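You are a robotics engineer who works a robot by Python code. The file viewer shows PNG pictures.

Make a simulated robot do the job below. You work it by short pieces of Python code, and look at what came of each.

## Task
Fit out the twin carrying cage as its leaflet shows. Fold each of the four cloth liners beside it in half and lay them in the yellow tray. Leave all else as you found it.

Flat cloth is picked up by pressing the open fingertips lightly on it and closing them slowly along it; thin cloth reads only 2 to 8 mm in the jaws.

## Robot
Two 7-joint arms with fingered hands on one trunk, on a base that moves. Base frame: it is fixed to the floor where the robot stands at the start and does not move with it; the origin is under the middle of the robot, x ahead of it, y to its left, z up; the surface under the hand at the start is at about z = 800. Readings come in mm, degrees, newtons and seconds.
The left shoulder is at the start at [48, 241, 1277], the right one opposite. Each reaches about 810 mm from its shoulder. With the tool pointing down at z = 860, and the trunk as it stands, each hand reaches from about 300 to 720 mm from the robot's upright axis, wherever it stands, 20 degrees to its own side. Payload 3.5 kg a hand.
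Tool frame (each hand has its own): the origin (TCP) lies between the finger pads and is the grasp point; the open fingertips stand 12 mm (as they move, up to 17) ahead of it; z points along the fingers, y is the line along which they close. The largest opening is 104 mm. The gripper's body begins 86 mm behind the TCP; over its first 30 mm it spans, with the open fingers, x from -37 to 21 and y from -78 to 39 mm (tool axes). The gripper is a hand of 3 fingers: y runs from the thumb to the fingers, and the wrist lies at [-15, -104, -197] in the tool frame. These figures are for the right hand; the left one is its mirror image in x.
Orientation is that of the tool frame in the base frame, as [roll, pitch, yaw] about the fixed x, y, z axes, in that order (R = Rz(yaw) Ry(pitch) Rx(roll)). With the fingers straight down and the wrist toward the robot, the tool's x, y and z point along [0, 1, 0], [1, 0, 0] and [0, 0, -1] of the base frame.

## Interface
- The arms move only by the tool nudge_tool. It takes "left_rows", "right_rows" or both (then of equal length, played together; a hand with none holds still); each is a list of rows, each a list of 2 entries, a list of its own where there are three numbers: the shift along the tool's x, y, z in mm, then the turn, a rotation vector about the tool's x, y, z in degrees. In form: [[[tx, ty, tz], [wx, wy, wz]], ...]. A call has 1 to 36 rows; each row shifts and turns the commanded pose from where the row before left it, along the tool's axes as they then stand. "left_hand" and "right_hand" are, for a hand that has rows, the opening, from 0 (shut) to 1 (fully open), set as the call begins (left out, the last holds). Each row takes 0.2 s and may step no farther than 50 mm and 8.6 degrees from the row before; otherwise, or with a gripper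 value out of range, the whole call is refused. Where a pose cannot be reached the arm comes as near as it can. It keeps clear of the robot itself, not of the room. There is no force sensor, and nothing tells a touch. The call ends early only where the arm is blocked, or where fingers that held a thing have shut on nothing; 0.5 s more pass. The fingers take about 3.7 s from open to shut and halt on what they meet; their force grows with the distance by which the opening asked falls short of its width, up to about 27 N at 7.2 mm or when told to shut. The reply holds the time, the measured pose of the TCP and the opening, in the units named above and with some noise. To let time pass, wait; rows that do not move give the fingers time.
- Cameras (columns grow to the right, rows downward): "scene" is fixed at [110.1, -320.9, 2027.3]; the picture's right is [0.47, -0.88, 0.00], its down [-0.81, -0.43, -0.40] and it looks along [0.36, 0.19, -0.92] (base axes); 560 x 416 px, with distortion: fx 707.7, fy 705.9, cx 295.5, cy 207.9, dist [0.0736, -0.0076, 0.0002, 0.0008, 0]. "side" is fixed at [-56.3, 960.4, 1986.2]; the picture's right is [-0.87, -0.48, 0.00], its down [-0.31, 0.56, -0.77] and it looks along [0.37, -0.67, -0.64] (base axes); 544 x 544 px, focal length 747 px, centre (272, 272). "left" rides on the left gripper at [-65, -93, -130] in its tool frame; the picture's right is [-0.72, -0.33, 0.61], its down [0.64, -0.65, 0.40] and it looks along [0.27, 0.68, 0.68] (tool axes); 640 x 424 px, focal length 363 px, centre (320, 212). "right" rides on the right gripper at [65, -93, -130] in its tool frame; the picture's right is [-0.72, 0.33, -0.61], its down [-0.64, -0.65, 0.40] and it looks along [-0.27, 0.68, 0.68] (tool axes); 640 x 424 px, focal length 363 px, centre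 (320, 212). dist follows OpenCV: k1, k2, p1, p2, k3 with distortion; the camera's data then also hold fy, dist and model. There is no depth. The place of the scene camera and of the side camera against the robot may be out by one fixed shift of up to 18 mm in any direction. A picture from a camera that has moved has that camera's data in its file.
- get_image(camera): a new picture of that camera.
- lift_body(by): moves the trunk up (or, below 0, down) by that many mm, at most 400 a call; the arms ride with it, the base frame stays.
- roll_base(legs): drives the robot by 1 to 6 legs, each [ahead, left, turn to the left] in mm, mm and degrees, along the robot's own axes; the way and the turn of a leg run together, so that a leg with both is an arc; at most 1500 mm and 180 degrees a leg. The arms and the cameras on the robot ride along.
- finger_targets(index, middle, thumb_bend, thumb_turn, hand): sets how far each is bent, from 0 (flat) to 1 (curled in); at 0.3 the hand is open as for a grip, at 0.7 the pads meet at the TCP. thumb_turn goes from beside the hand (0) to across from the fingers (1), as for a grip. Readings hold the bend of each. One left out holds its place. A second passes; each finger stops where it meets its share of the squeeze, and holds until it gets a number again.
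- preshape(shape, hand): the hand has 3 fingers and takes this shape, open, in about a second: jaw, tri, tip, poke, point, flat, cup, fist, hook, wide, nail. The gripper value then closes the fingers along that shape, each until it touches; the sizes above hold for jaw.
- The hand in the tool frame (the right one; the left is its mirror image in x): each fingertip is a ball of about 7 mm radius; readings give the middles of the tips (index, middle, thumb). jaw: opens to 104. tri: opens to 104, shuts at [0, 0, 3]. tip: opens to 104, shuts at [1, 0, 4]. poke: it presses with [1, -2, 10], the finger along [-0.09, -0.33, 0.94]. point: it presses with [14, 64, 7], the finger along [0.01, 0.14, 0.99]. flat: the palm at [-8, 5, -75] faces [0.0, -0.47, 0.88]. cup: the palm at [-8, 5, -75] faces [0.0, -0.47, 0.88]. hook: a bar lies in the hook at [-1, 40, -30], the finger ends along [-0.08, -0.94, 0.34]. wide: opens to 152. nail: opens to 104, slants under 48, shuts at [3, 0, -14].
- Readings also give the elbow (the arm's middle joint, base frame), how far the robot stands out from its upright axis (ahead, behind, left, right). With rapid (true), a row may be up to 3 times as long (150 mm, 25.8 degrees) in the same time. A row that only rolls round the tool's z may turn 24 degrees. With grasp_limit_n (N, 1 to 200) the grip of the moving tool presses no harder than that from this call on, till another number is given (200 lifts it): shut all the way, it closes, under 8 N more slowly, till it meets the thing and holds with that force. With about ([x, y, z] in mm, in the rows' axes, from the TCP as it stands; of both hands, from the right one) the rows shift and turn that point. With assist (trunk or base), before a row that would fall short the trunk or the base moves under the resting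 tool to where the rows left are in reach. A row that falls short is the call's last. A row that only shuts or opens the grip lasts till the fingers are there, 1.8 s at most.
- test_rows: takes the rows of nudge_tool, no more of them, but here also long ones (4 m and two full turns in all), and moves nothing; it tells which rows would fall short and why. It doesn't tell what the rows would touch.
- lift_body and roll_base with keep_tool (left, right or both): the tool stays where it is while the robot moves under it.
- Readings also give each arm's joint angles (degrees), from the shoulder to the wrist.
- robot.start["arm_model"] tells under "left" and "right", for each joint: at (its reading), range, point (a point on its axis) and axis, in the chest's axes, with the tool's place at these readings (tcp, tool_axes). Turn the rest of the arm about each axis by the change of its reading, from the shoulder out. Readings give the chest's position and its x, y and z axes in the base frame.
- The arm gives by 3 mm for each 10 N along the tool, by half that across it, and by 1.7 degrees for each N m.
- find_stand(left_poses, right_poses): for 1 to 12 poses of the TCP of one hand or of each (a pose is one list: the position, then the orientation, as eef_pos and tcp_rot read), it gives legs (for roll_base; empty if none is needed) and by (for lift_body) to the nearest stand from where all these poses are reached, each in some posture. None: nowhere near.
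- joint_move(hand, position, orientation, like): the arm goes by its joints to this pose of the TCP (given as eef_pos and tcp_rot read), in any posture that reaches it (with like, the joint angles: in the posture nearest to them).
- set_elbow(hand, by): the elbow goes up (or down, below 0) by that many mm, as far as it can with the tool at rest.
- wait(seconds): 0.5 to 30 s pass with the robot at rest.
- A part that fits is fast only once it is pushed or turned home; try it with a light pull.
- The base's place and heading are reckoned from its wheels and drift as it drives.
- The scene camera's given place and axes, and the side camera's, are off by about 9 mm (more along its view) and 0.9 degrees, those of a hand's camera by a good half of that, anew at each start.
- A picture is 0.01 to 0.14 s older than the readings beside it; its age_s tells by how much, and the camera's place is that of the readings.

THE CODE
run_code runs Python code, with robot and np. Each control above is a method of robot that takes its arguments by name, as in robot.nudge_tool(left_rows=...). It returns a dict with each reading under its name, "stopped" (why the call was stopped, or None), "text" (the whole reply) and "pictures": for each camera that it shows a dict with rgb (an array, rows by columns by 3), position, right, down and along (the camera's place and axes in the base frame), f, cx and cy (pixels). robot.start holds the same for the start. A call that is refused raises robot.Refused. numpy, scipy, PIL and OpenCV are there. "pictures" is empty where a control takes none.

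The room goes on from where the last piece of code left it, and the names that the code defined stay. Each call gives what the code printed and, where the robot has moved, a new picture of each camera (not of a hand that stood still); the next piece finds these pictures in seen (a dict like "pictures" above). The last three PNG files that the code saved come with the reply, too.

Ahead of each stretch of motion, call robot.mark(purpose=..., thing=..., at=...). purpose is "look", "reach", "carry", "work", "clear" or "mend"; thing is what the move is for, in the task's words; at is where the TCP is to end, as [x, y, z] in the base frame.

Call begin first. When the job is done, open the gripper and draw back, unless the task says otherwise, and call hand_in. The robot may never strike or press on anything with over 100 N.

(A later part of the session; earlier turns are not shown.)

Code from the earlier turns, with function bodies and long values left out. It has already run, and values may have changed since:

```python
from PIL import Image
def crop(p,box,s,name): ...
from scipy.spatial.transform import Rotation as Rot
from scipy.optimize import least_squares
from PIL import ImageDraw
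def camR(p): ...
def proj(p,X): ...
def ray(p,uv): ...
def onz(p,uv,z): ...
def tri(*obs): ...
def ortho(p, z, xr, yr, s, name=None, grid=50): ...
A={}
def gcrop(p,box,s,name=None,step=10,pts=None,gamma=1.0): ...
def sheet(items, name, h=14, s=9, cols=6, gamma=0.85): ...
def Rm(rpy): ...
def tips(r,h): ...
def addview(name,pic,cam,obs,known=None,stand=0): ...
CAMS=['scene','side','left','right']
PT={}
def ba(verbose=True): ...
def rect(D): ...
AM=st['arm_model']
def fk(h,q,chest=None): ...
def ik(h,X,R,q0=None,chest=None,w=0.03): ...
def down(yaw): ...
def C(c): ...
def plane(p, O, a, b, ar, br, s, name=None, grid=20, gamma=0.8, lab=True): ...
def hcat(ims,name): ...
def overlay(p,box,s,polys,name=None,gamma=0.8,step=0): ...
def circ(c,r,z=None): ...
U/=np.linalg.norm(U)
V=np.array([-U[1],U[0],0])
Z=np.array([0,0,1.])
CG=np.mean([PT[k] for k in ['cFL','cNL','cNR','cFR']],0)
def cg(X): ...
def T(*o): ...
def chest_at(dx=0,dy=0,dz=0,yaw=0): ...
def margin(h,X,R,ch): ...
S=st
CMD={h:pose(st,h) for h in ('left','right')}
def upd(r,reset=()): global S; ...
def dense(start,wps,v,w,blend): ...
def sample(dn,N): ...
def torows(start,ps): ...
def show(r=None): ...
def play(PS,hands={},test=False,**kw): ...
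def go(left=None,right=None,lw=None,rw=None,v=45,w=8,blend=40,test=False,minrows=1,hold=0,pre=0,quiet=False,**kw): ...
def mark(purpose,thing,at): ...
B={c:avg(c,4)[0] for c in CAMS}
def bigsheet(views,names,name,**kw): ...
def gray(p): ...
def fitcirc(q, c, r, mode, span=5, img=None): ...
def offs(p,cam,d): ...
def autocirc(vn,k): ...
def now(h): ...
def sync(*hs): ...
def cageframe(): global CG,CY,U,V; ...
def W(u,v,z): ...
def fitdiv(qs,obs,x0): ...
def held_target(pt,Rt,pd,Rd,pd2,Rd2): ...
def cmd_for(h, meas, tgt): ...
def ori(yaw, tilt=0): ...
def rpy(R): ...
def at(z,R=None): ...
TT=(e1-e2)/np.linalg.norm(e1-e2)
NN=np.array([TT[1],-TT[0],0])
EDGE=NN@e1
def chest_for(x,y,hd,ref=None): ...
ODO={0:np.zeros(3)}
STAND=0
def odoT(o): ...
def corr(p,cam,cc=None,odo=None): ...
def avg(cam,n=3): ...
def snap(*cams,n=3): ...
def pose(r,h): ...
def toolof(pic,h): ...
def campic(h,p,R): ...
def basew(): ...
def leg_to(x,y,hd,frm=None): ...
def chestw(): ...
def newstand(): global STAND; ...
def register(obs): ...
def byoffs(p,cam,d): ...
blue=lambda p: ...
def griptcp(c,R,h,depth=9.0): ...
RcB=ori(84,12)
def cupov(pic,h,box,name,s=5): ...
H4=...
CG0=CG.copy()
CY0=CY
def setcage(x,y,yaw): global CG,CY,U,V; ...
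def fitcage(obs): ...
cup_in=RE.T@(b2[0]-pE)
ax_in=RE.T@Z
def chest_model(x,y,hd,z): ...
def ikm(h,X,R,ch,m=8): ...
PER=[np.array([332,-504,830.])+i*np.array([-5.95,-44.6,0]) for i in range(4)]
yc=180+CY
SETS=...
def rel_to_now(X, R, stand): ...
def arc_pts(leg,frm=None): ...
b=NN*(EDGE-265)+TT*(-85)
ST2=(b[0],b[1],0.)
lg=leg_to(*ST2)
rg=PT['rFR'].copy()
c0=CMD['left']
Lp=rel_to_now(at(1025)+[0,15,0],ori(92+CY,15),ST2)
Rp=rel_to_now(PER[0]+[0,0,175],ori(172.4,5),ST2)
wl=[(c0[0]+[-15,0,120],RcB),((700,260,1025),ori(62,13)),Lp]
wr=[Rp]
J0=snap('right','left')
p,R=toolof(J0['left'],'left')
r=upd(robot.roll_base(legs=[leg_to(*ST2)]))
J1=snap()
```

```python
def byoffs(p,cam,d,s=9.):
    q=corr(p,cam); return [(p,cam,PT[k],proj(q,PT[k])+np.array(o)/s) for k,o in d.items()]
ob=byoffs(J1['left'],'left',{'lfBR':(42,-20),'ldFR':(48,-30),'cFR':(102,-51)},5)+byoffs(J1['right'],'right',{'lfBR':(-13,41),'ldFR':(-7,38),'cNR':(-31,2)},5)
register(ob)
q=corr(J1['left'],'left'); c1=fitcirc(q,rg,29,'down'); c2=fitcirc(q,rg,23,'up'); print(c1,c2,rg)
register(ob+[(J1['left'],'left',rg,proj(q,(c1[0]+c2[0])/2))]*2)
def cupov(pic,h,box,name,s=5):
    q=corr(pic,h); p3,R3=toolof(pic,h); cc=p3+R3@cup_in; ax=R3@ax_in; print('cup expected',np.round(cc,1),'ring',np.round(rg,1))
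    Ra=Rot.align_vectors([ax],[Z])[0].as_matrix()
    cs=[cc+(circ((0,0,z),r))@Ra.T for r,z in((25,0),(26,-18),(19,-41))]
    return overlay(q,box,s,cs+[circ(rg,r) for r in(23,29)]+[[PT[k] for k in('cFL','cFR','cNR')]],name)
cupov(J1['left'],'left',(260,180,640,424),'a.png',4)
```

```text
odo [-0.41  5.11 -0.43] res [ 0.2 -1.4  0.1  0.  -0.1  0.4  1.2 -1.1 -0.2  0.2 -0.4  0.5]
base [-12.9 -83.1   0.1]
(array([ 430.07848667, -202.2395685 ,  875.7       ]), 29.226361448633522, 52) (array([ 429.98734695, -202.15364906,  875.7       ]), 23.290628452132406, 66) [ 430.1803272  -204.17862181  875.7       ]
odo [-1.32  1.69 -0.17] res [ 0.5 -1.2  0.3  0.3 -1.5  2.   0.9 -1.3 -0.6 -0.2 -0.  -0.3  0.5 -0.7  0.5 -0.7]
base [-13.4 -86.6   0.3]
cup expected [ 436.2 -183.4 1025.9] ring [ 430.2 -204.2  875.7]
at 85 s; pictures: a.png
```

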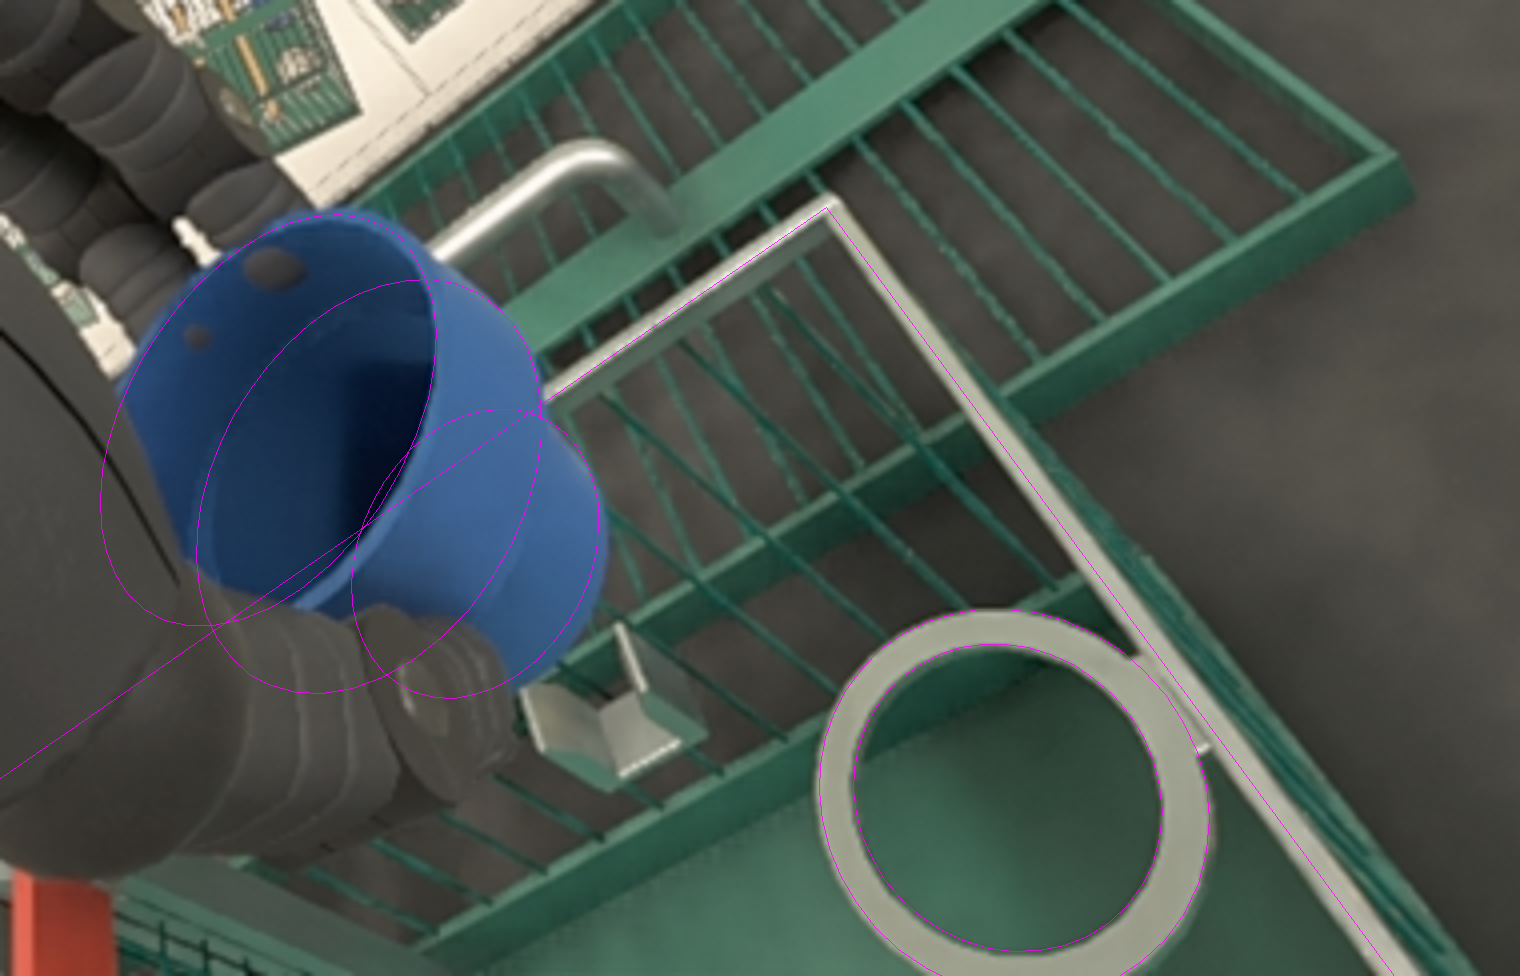

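```python
Rc=ori(97+CY,19); ax=Rc@ax_in; print(ax)
def alongax(z): return rg+[0,0,-1]+ax*(z-rg[2]+1)/ax[2]-Rc@cup_in
zf=900.5
print('thumb',alongax(zf)+Rc@np.array(S['left_fingertips'][2])-rg,'fingers',alongax(zf)+Rc@np.array(S['left_fingertips'][1])-rg)
wp=[(alongax(935)+[0,0,60],Rc),(alongax(935),Rc,28),(alongax(zf),Rc,12)]
r=go(left=wp,test=True,blend=[20,5])
if 'every row' in r['text']:
    go(left=wp,blend=[20,5])
    J2=snap('left','scene','side'); cupov(J2['left'],'left',(200,100,470,424),'a.png',3.4)
```

```text
[-0.11916648  0.00803119  0.99284181]
thumb [-32.92741501   1.1187834    5.07699839] fingers [25.37880533  8.10914676 24.33678785]
8 rows: every row is in reach
left fingertips at the last pose, as now bent (base frame): [[456.0, -213.0, 899.0], [457.0, -196.0, 899.0], [400.0, -204.0, 881.0]]
t 87.0 stopped None base [-11.8, -88.7, 0.5] chest [20.2, -86.4, 1263.3]
  left [ 427.87064964 -205.38166407  894.        ] [161.1, -0.2, 86.6] w 42.5 err [ 0.2  0.  -0.7] 0.2 q [ 52.  -6. -90.  87.  -9. -89.  87.]
  right [ 337.50390178 -498.91622912 1005.2       ] [175.0, 0.0, 173.3] w 34.6 err [ 0.4 -0.5 -0. ] 0.0 q [  1.  65.  15.  98. 108. -94. -75.]
cup expected [ 427.4 -204.   900.5] ring [ 430.2 -204.2  875.7]
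at 87 s; pictures: scene, left, side, a.png
```

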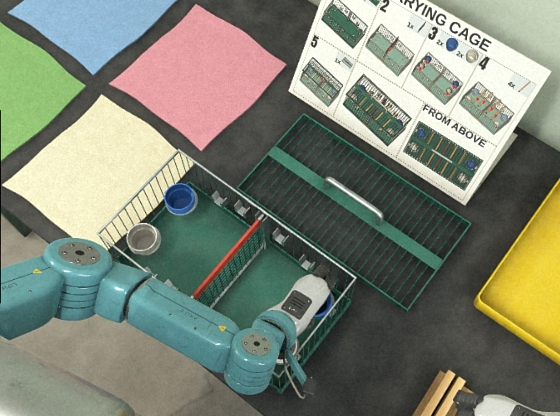

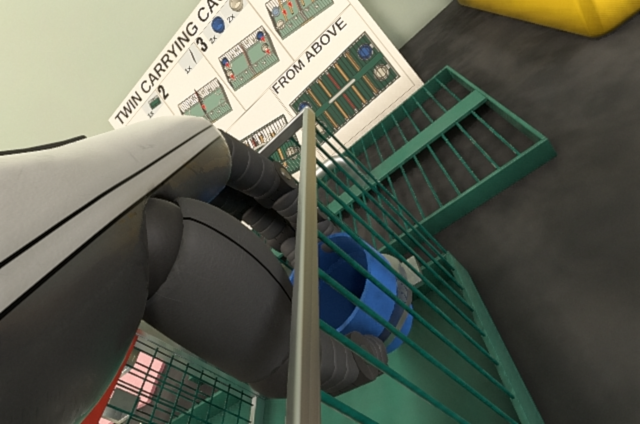

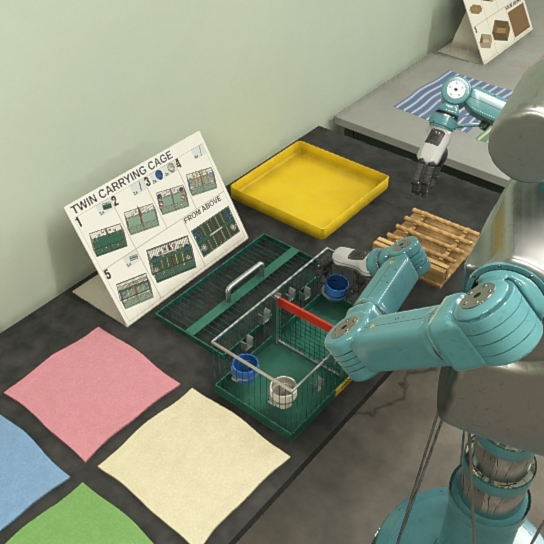

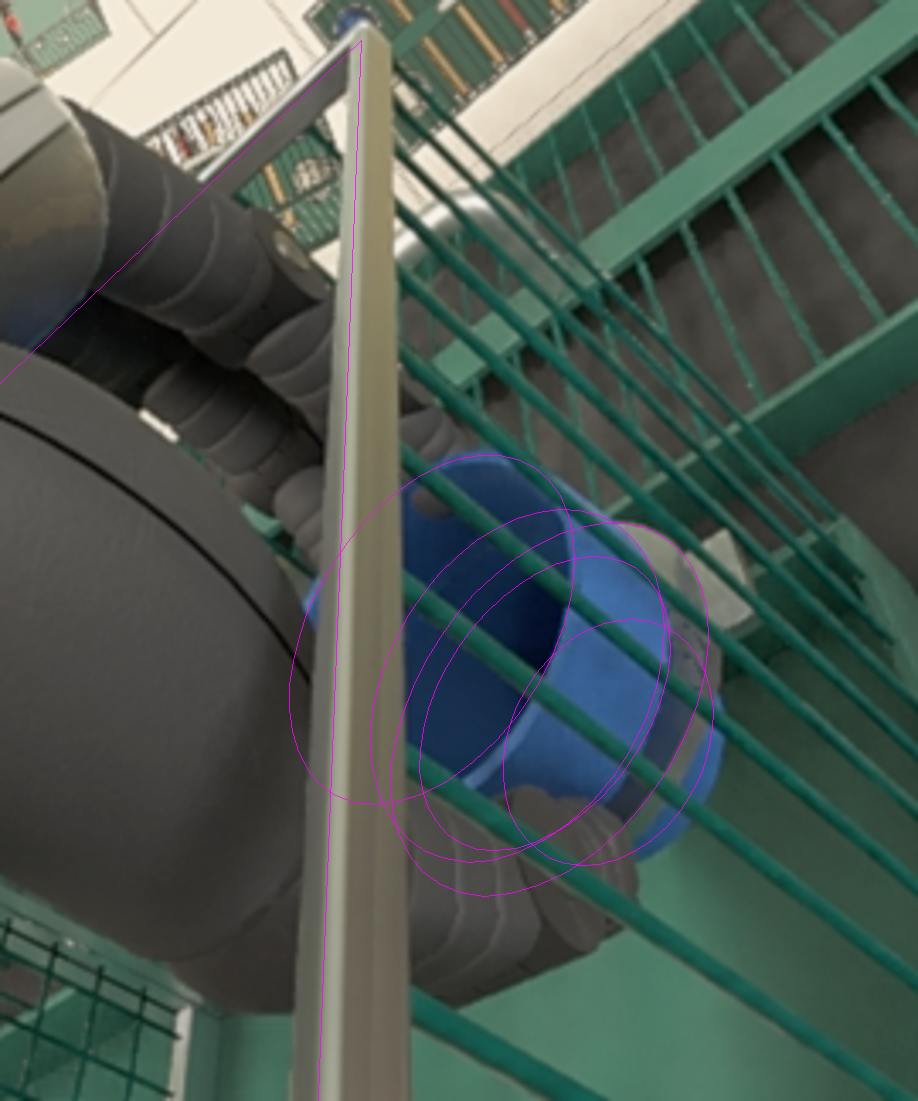

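```python
mark('clear','blue cup',(430,260,1040))
go(left=[],lw=55,minrows=4,quiet=True)
p,R=CMD['left']
wp=[(p+[0,0,18],R,14),(p+[0,0,50]-5*U,R,28),(p+[0,0,125]-5*U,R),((430,260,1040),ori(52,5))]
r=go(left=wp,test=True,blend=[5,10,35])
if 'every row' in r['text']:
    go(left=wp,blend=[5,10,35])
    J3=snap()
    gcrop(J3['scene'],(90,130,380,400),4,'a.png',gamma=0.8)
    pu=np.array([np.cos(np.radians(-7.6)),np.sin(np.radians(-7.6)),0]); pv=np.array([-pu[1],pu[0],0])
    hcat([plane(corr(J3[c],c),PER[0],-pv,-pu,(-70,160),(-120,120),2.6,grid=10 if 0 else 20) for c in('right','side','scene')],'b.png')
```

```text
16 rows: every row is in reach
left fingertips at the last pose, as now bent (base frame): [[455.0, 233.0, 1039.0], [465.0, 247.0, 1038.0], [402.0, 281.0, 1034.0]]
t 92.3 stopped None base [-11.8, -88.7, 0.5] chest [20.3, -86.4, 1263.1]
  left [ 429.64336993  259.71512958 1040.        ] [175.1, 0.1, 52.1] w 55.8 err [-0.4 -0.3  0. ] 0.2 q [ 66.  85. -66. 114.  95. -46. -13.]
  right [ 337.50390178 -498.91622912 1005.1       ] [175.0, 0.0, 173.3] w 34.6 err [ 0.4 -0.5 -0.1] 0.0 q [  1.  66.  15.  98. 108. -94. -75.]
at 92 s; pictures: scene, left, side, a.png, b.png
```

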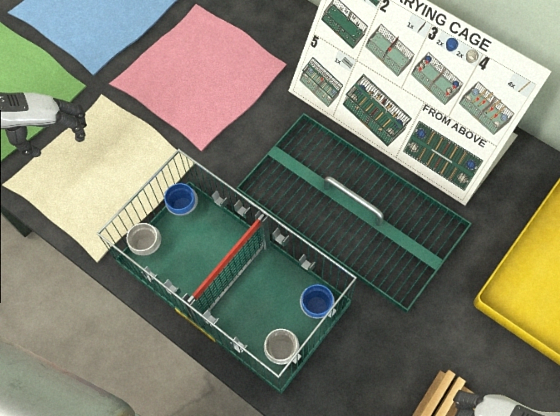

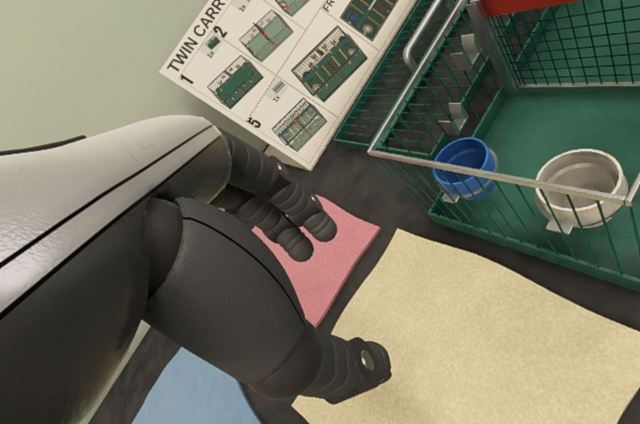

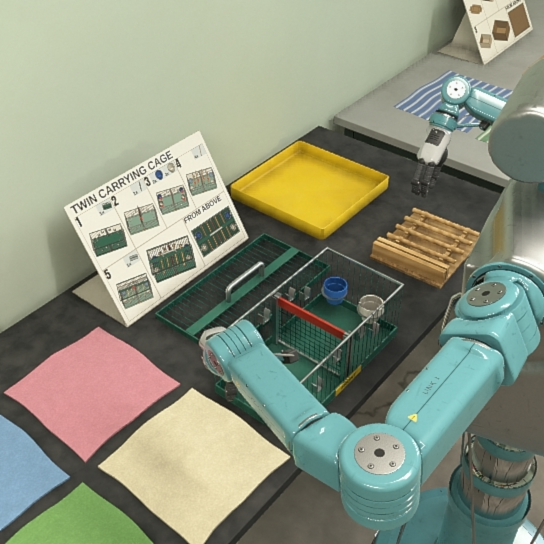

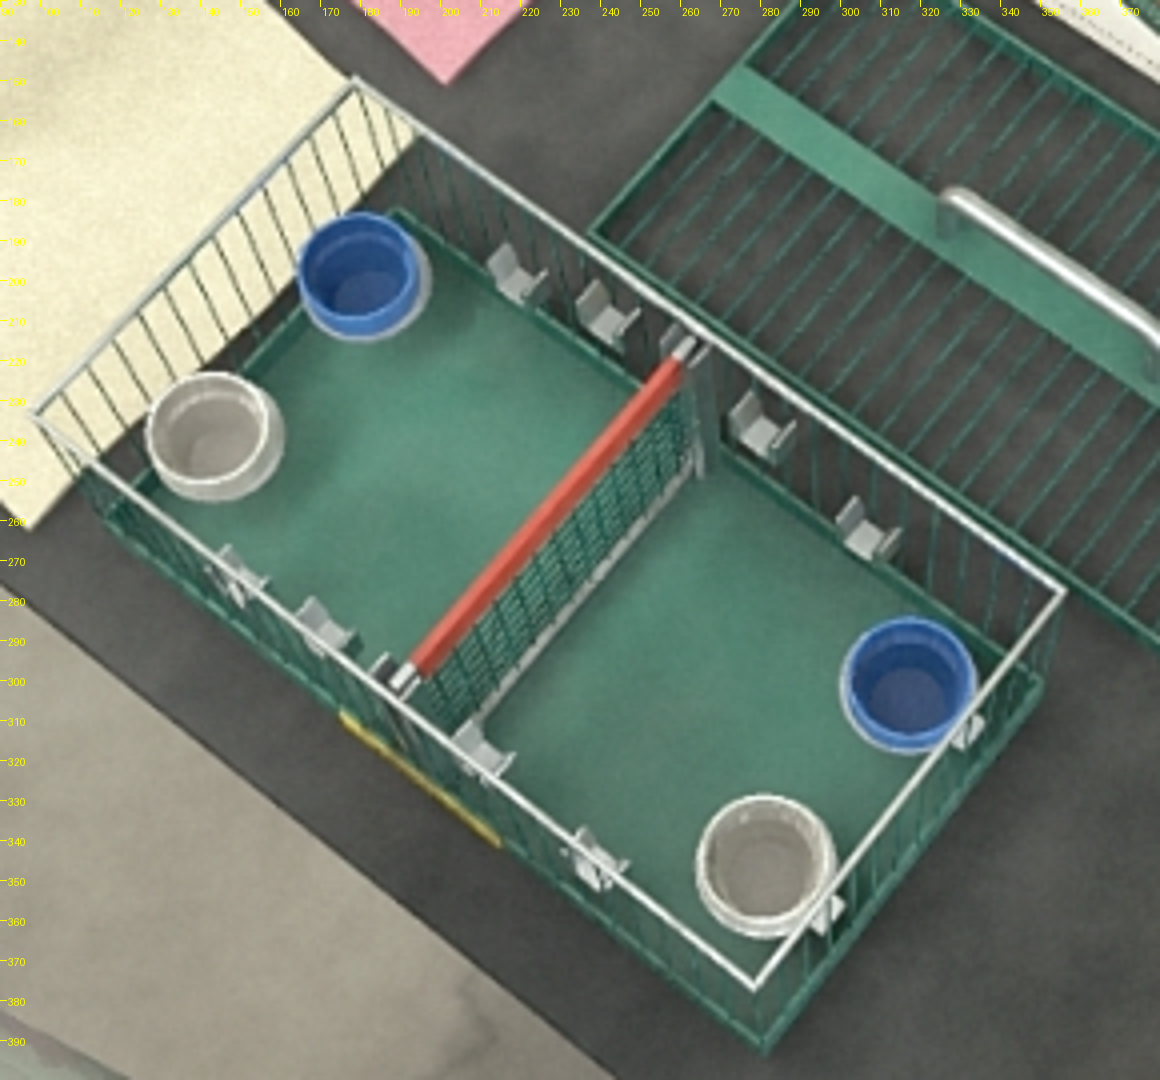

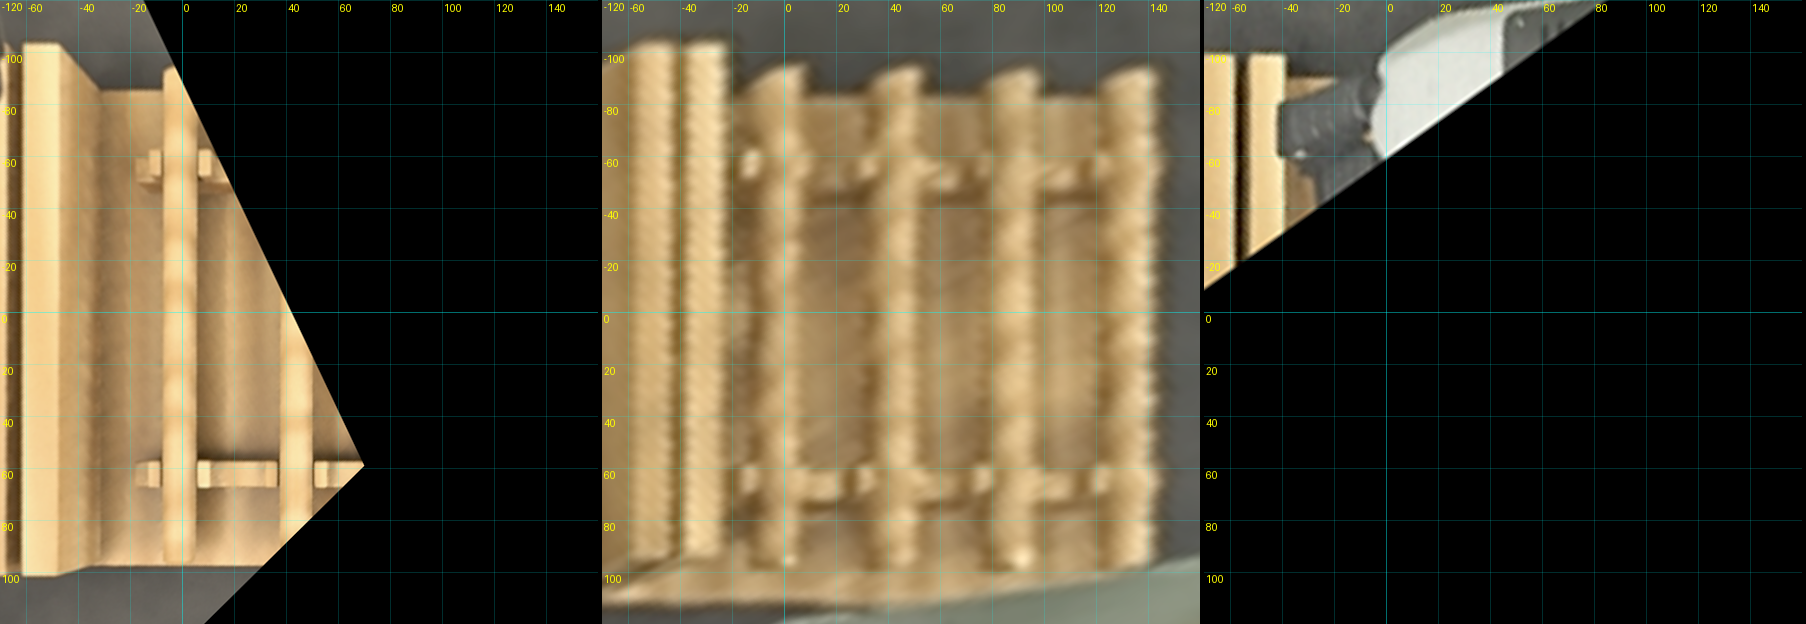

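```python
cur=(CG[0],CG[1],CY)
setcage(CG0[0],CG0[1],CY0)
ims=[plane(corr(A['left'],'left'),W(84.5,0,0),-V,-Z,(-120,-20),(-935,-855),5,grid=10),plane(corr(H4['left'],'left'),W(84.5,0,0),-V,-Z,(-120,70),(-935,-855),5,grid=10)]
hcat(ims,'a.png')
ims=[plane(corr(B['right'],'right'),W(84.5,0,0),-V,-Z,(20,120),(-935,-855),5,grid=10),plane(corr(A['right'],'right'),W(84.5,0,0),-V,-Z,(20,120),(-935,-855),5,grid=10)]
setcage(*cur)
ims.append(plane(corr(J1['left'],'left'),W(84.5,0,0),-V,-Z,(20,120),(-935,-855),5,grid=10))
hcat(ims,'b.png')
```

```text
at 92 s; pictures: a.png, b.png
```

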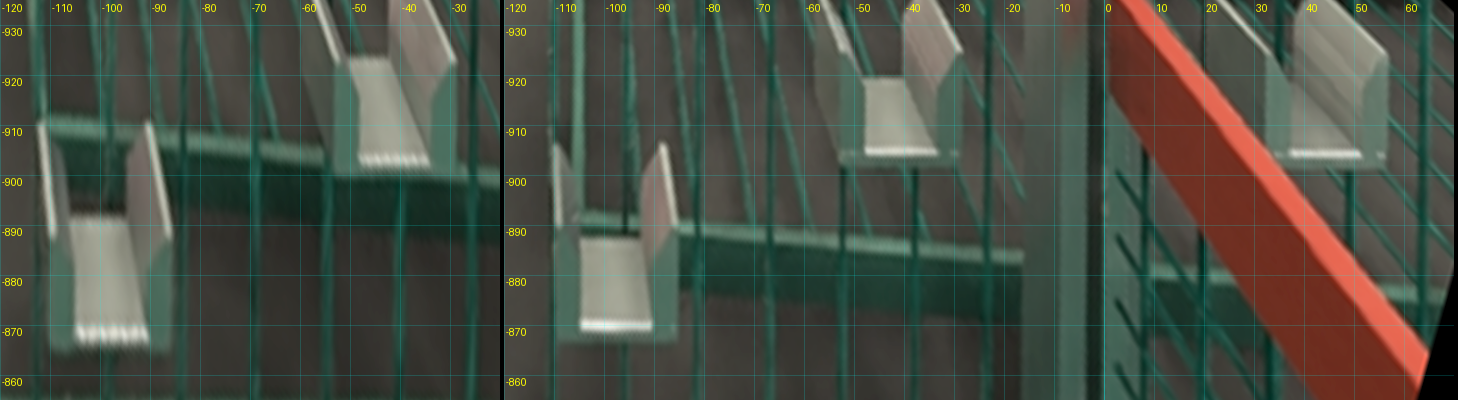

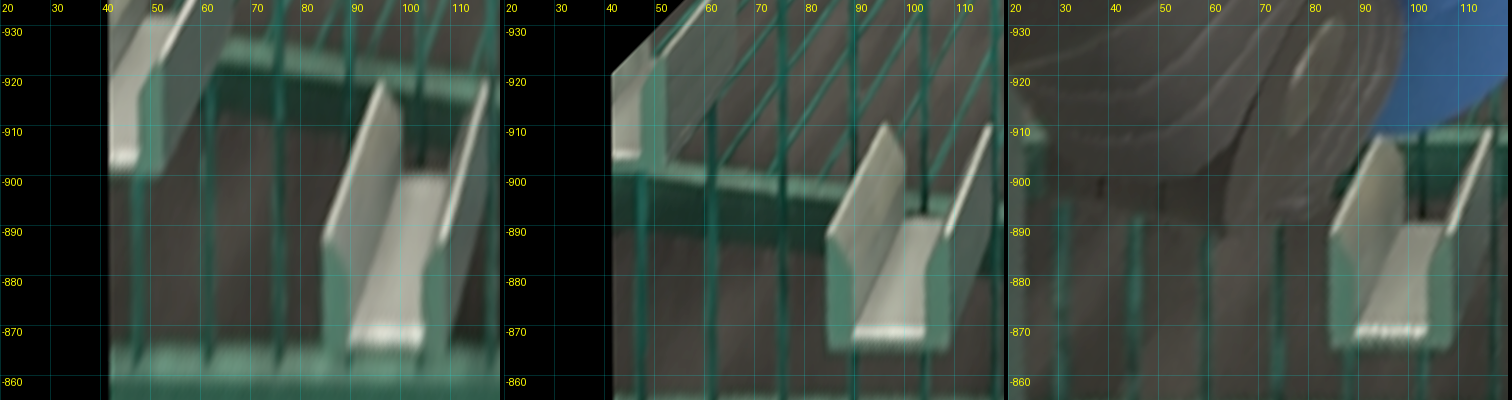

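```python
sync()
PER=[PER[0]+1.0*pv-1.5*pu-i*45*pv for i in range(4)]
GP=np.array([-2,-1.0,3.5])
Rk=ori(172.4,7)
tg=PER[0]-Rk@GP
mark('reach','perch',tg)
go(right=[(tg+35*Z,Rk),(tg,Rk,22)],rw=28,blend=15,quiet=True)
go(right=[],rw=0,grasp_limit_n=12,minrows=2)
print(S['right_fingertips'])
K1=snap('right'); q=corr(K1['right'],'right')
def perchov(q,c,d,L=190):
    n=np.cross(d,c-q['position']); n/=np.linalg.norm(n); m=np.cross(d,n); t=np.linspace(0,2*np.pi,25)
    return [[c-d*L/2+s*6*n,c+d*L/2+s*6*n] for s in(-1,1)]+[c+s*d*L/2+6*(np.cos(t)[:,None]*n+np.sin(t)[:,None]*m) for s in(-1,1)]
overlay(q,(60,110,500,424),3.4,perchov(q,PER[0],pu),'a.png')
```

```text
t 95.9 stopped None base [-11.8, -88.7, 0.5] chest [20.2, -86.1, 1263.2]
  left [ 429.84307391  259.61453972 1040.2       ] [175.1, 0.0, 52.1] w 55.8 err [ 0.4  0.8 -0. ] 0.1 q [ 66.  85. -66. 114.  94. -46. -13.]
  right [ 328.69774206 -500.99024717  834.        ] [173.2, 0.1, 172.9] w 6.8 err [-0.   1.   0.4] 0.4 q [  2.  51.   3.  79.  96. -86. -97.]
[[6.2, 11.5, 3.9], [-10.8, 12.4, 3.1], [0.2, -9.6, 2.2]]
at 96 s; pictures: scene, right, side, a.png
```

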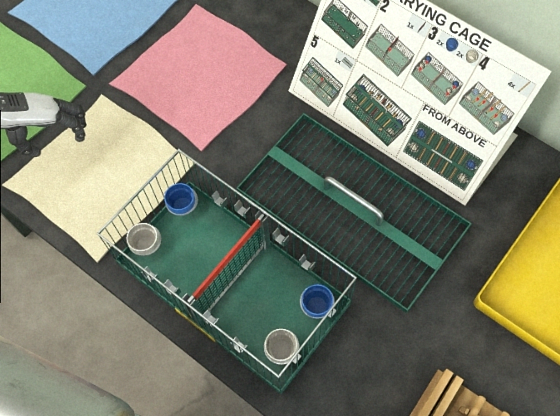

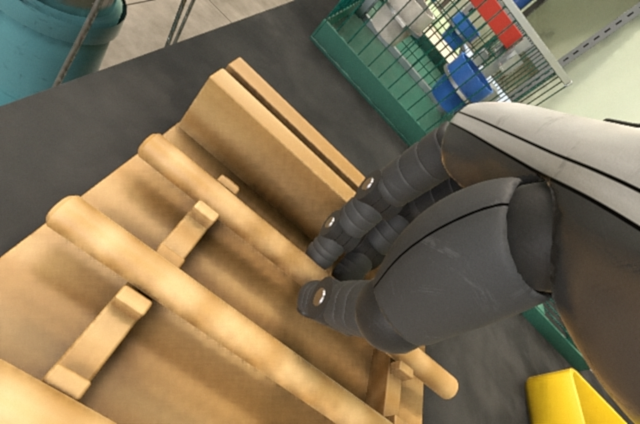

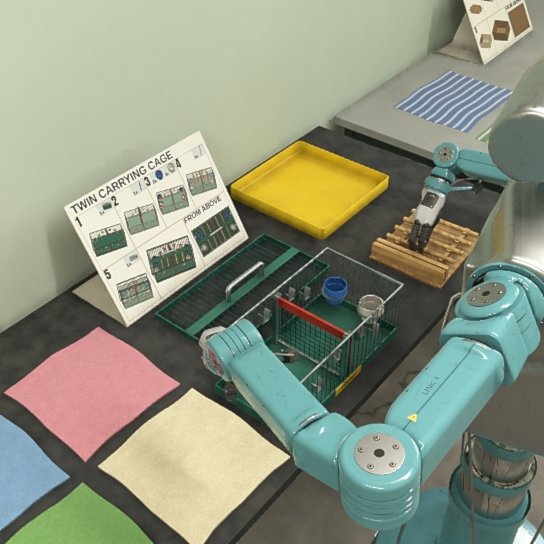

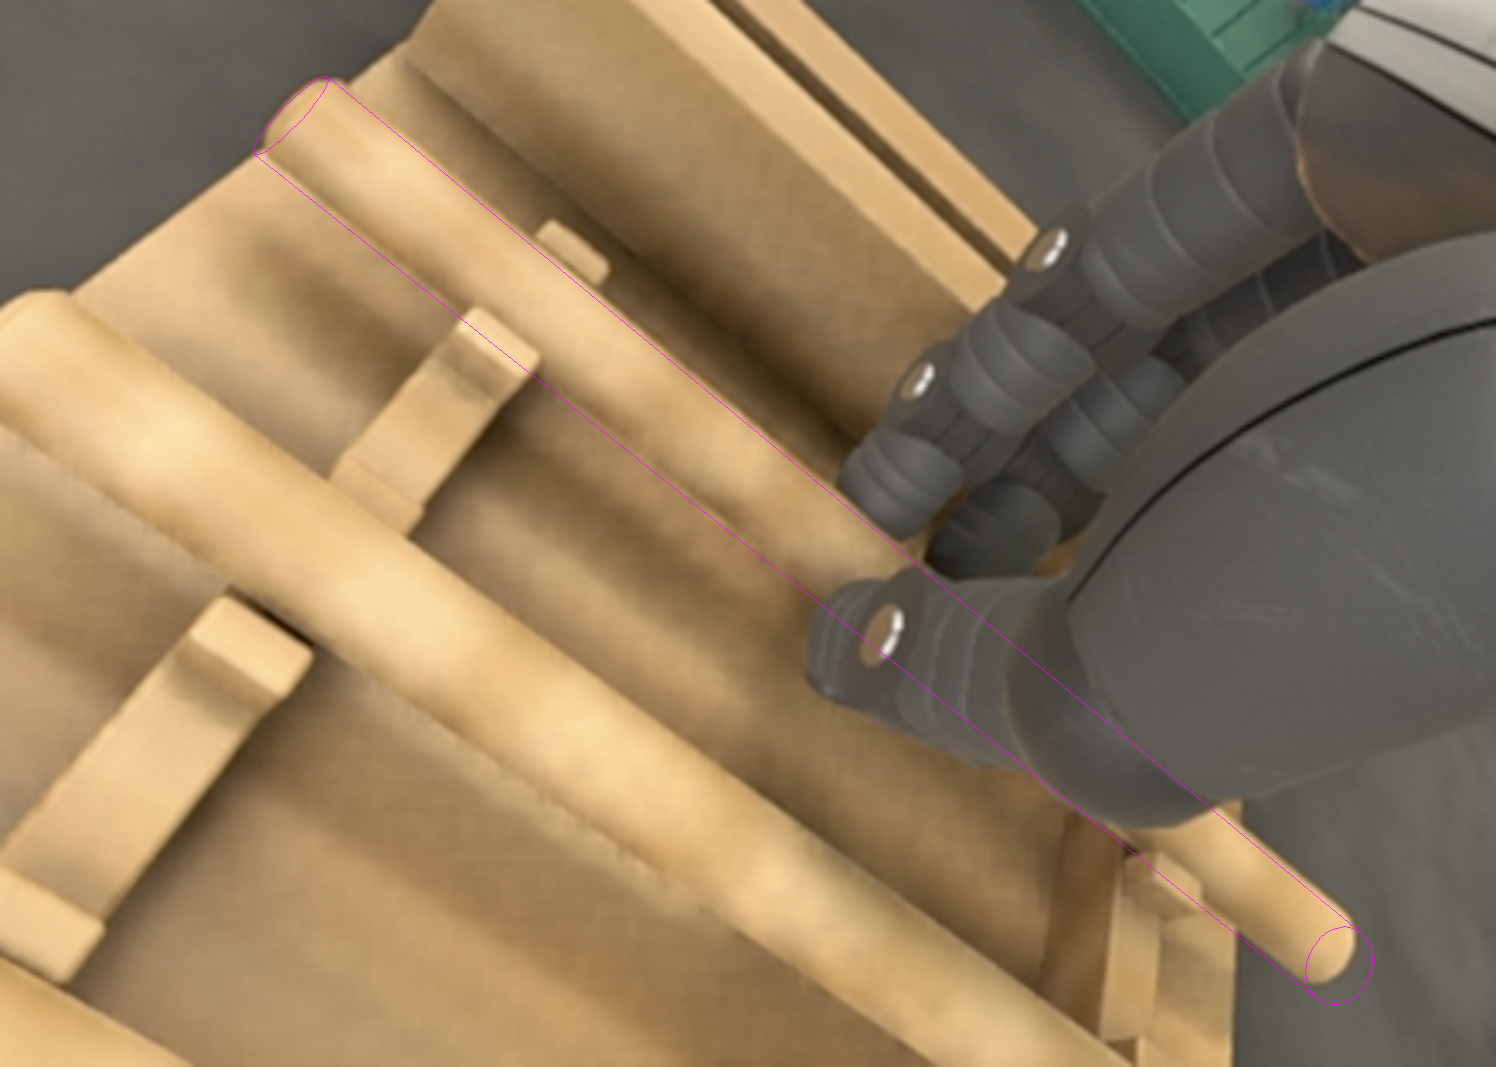

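```python
def carry_perch(i,v,tilt,z=966):
    global per_in,dir_in
    pE,RE=now('right'); per_in=RE.T@(PER[i]-2*pu*0-pE); dir_in=RE.T@pu
    Rp=ori(180+CY,tilt); c0=CMD['right']; end=W(0,v,z)-Rp@per_in
    mark('carry','perch',W(0,v,881 if abs(v)>60 else 916))
    wp=[(c0[0]+[0,0,20],c0[1],18),(c0[0]+[8,25,160],c0[1]),(end+[0,0,25],Rp),(end,Rp,25)]
    r=go(right=wp,test=True,blend=[10,70,15])
    assert 'every row' in r['text']
    go(right=wp,blend=[10,70,15])
carry_perch(0,-97,5)
K2=snap()
def perch_guess(K):
    p,R=toolof(K['right'],'right'); return p+R@per_in,R@dir_in
def endsheet(K,c,d,L,name):
    ims=[]
    for cam,h,s in(('right',40,5),('scene',16,12),('side',16,12),('left',16,12)):
        q=corr(K[cam],cam)
        for sg in(-1,1):
            uv=proj(q,c+sg*d*L/2)
            if 0<uv[0]<q['rgb'].shape[1] and 0<uv[1]<q['rgb'].shape[0]:
                box=(int(uv[0])-h,int(uv[1])-h,int(uv[0])+h,int(uv[1])+h)
                im=overlay(q,box,s,perchov(q,c,d,L),step=5 if h<20 else 10); ImageDraw.Draw(im).text((150,370),cam+str(sg),fill=(0,255,255)); ims.append(im)
    o=Image.new('RGB',(4*404,404*((len(ims)+3)//4)))
    for i,im in enumerate(ims): o.paste(im,((i%4)*404,(i//4)*404))
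    o.save(name)
c,d=perch_guess(K2); endsheet(K2,c,d,190,'a.png'); print(cg(c),d@V,d[2])
```

```text
14 rows: every row is in reach
right fingertips at the last pose, as now bent (base frame): [[389.0, -127.0, 967.0], [406.0, -129.0, 967.0], [391.0, -149.0, 967.0]]
t 99.2 stopped None base [-11.8, -88.7, 0.5] chest [20.2, -86.4, 1263.0]
  left [ 429.94218804  259.31424589 1040.4       ] [175.1, 0.0, 52.1] w 55.8 err [0.5 0.5 0.2] 0.1 q [ 66.  85. -66. 114.  94. -46. -13.]
  right [ 390.76501788 -139.47186137  970.4       ] [175.0, -0.2, 169.5] w 6.5 err [-0.1 -0.1  0.7] 0.3 q [ 37.  27. -37. 114.  65. -81. -25.]
[ -0.2 -97.3 966.3] -0.007953395702299186 -0.005346407478785685
at 99 s; pictures: scene, right, side, a.png
```

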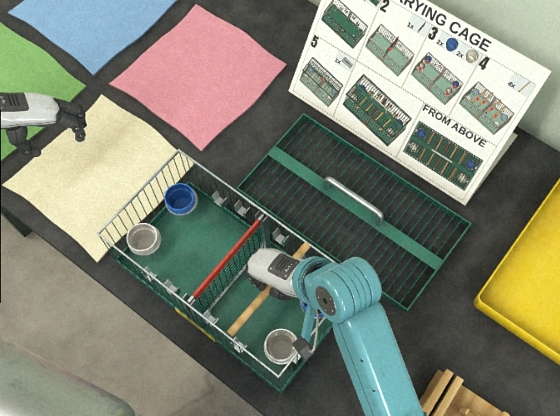

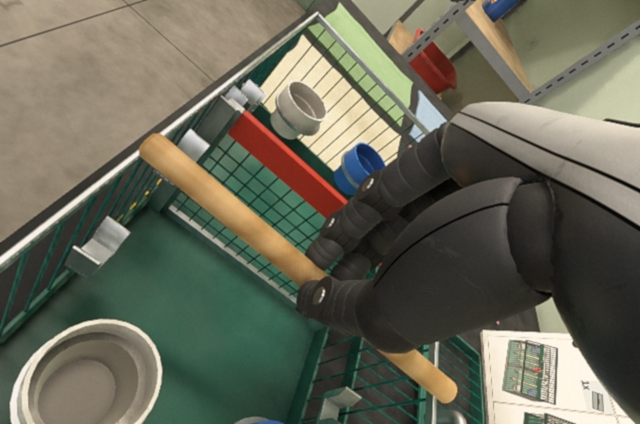

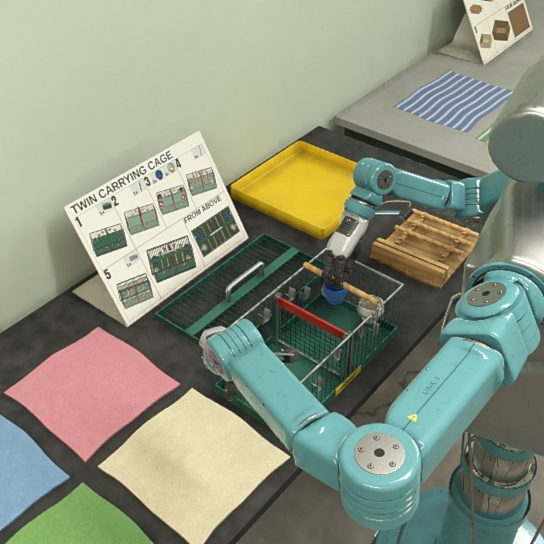

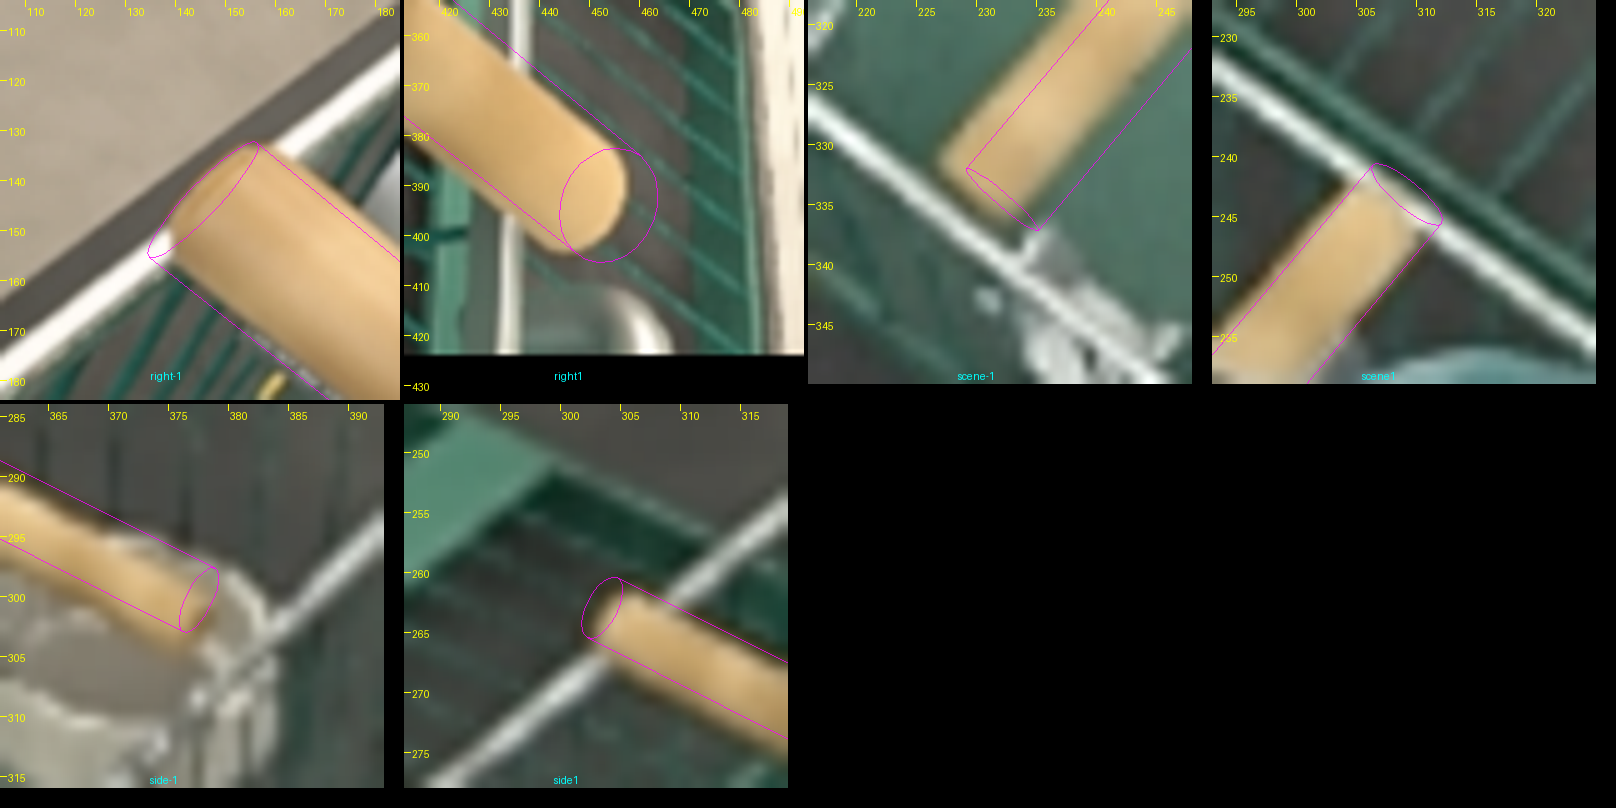

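```python
qs={c:corr(K2[c],c) for c in CAMS}
for nm,o in(('near',[('scene',(229.5,334)),('side',(376.8,302))]),('far',[('scene',(306.8,244.5)),('side',(304.5,263.8))])):
    X,e=tri(*[(qs[c],uv) for c,uv in o]); print(nm,cg(X),e)
q=qs['right']
def cageov():
    pl=[[PT[k] for k in('cFL','cFR','cNR','cNL','cFL')]]
    for v,z in((97,871.5),(41.5,906.5),(-41.5,906.5),(-97,871.5)):
        for s in(-1,1):
            pl.append([W(s*83,v-7.2,z),W(s*97,v-7.2,z),W(s*97,v+7.2,z),W(s*83,v+7.2,z),W(s*83,v-7.2,z)])
            for t in(-1,1): pl.append([W(s*83,v+t*11.5,z+20),W(s*97,v+t*11.5,z+20)])
    pl[0]=np.concatenate([np.linspace(a,b,30) for a,b in zip(pl[0][:-1],pl[0][1:])])
    pl[0]=pl[0]
    return pl
def vis(q,pl): return [x for x in [np.array(p)[(np.array(p)-q['position'])@q['along']>20] for p in pl] if len(x)>1]
overlay(q,(0,0,480,424),3.3,vis(q,cageov()),'a.png')
cw=fitcirc(q,PT['rNR']+[0,0,18],25,'ridge',6); print(cw,cg(cw[0]))
cs=fitcirc(corr(J3['scene'],'scene'),PT['rNR']+[0,0,18],25,'ridge',6); print(cs,cg(cs[0]))
```

```text
near [-96.6 -92.3 965.7] [array([ 0. , -0.2]), array([0.2, 0.1])]
far [ 90.6 -96.3 966.5] [array([ 0. , -0.1]), array([0.1, 0.1])]
(array([ 334.52494611, -188.03278454,  893.7       ]), 25.493668821950465, 39) [ -49.  -153.8  893.7]
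(array([ 334.10315916, -186.71926657,  893.7       ]), 25.142841421806626, 70) [ -49.7 -152.6  893.7]
at 99 s; pictures: a.png
```

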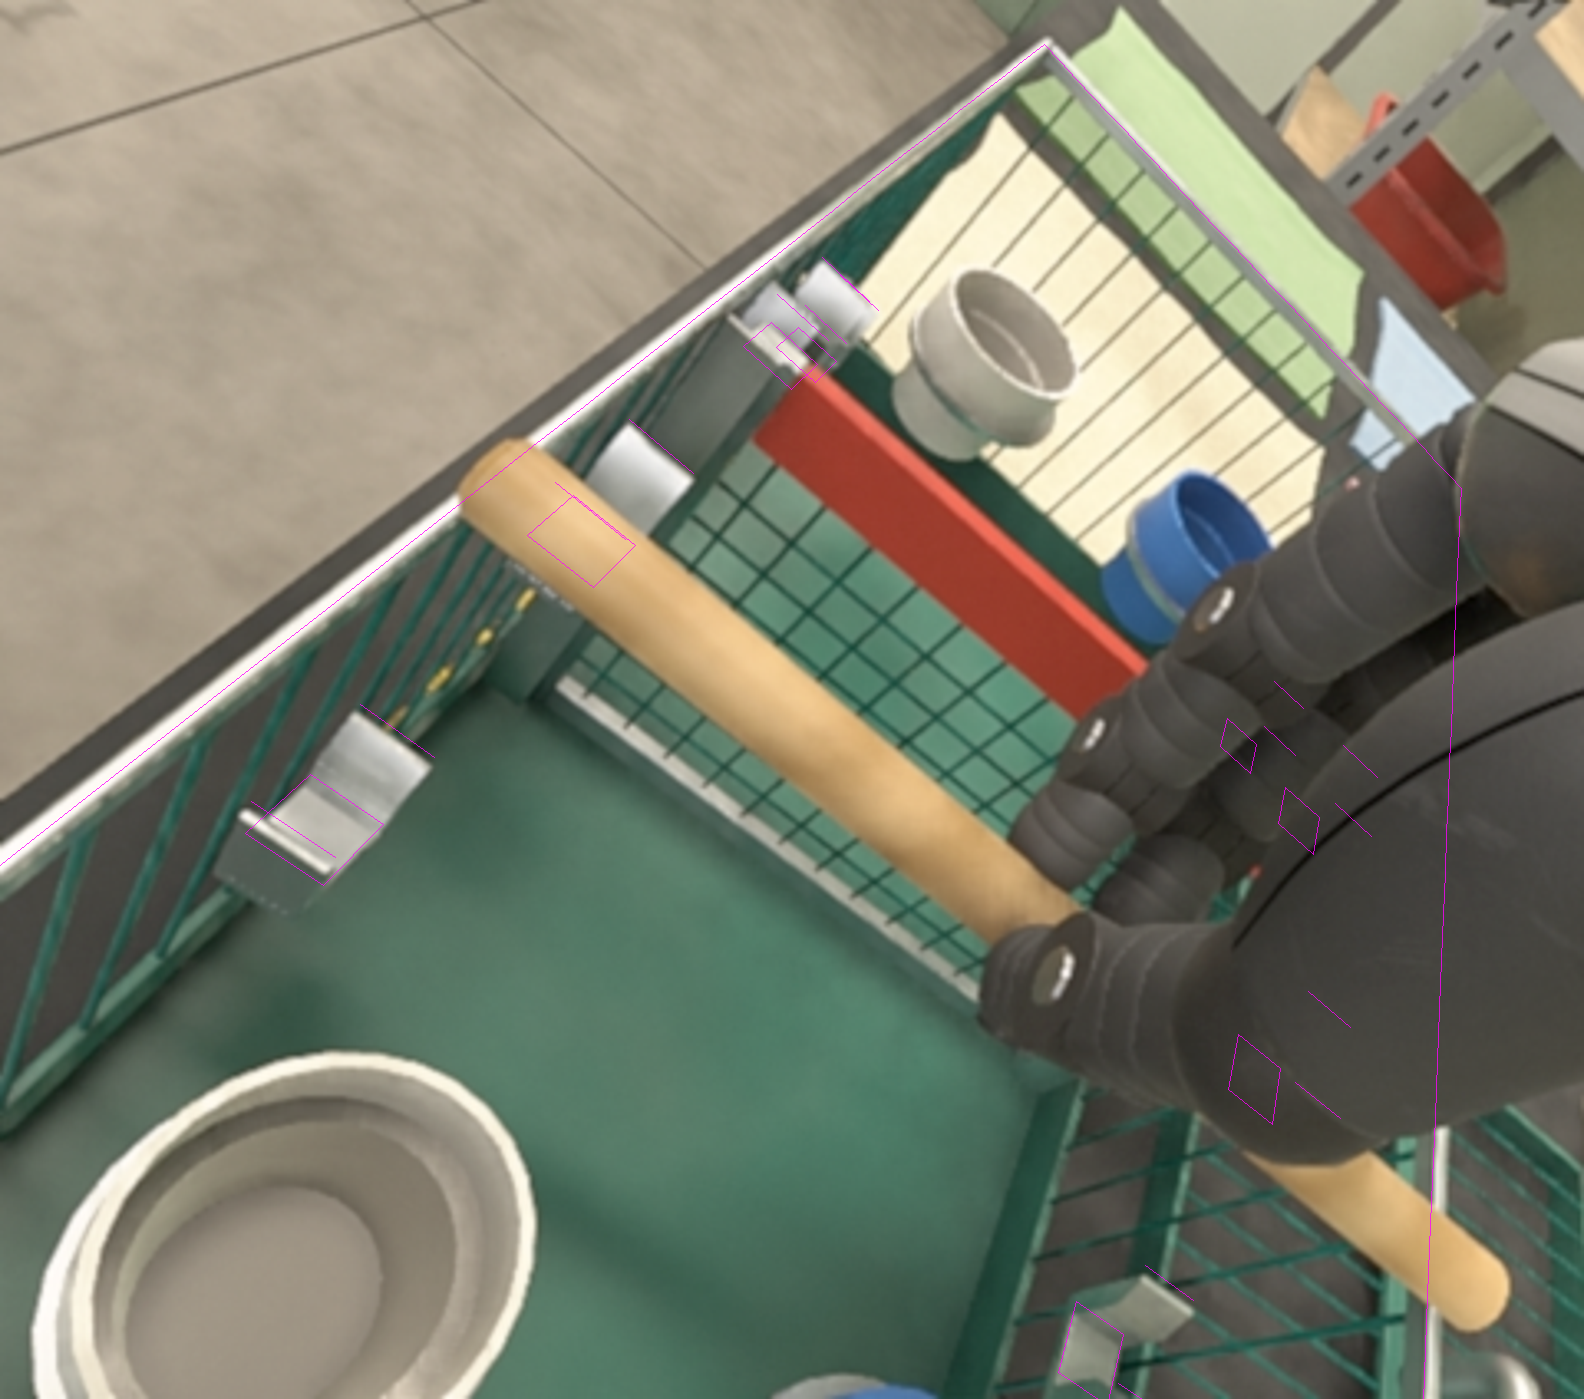

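```python
dl=-0.7*U+1.3*V; ODO[STAND][:2]+=dl[:2]; PER=[p+dl-2.3*pu for p in PER]; sync()
def lower_perch(near,far,v,zs,tilt):
    # near, far: measured ends in cage coordinates
    global per_in,dir_in
    p,R=now('right'); a,b=W(*near),W(*far); c=(a+b)/2; d=(b-a)/np.linalg.norm(b-a)
    per_in=R.T@(c-p); dir_in=R.T@d
    R2=Rot.align_vectors([U],[d])[0].as_matrix()@R
    def tc(z): return W(0,v,z)-R2@per_in
    off=CMD['right'][0]-p
    go(right=[(tc(c[2]-5)+off,R2,12),(tc(zs+26)+off,R2,26),(tc(zs+1.2)+off,R2,11)],blend=[3,3])
sync('right')
lower_perch((-96.3,-93.7,966),(90.4,-96.5,966.3),-97,877.5,5)
K3=snap('right','scene'); q=corr(K3['right'],'right'); c,d=perch_guess(K3); print(cg(c))
overlay(q,(40,80,500,424),3.3,vis(q,cageov())+perchov(q,c,d,187),'a.png')
```

```text
t 101.0 stopped None base [-11.8, -88.7, 0.5] chest [20.2, -86.5, 1263.0]
  left [ 429.48991959  260.71975407 1040.4       ] [175.1, 0.0, 52.1] w 55.8 err [ 0.2  0.7 -0.1] 0.1 q [ 66.  85. -66. 114.  94. -46. -13.]
  right [ 393.40447186 -140.8754905   883.1       ] [174.9, -0.2, 170.6] w 6.5 err [ 0.7 -0.2  0.5] 0.3 q [ 30.  27. -40. 104.  62. -71. -37.]
[  0.6 -97.3 879.1]
at 101 s; pictures: scene, right, side, a.png
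```

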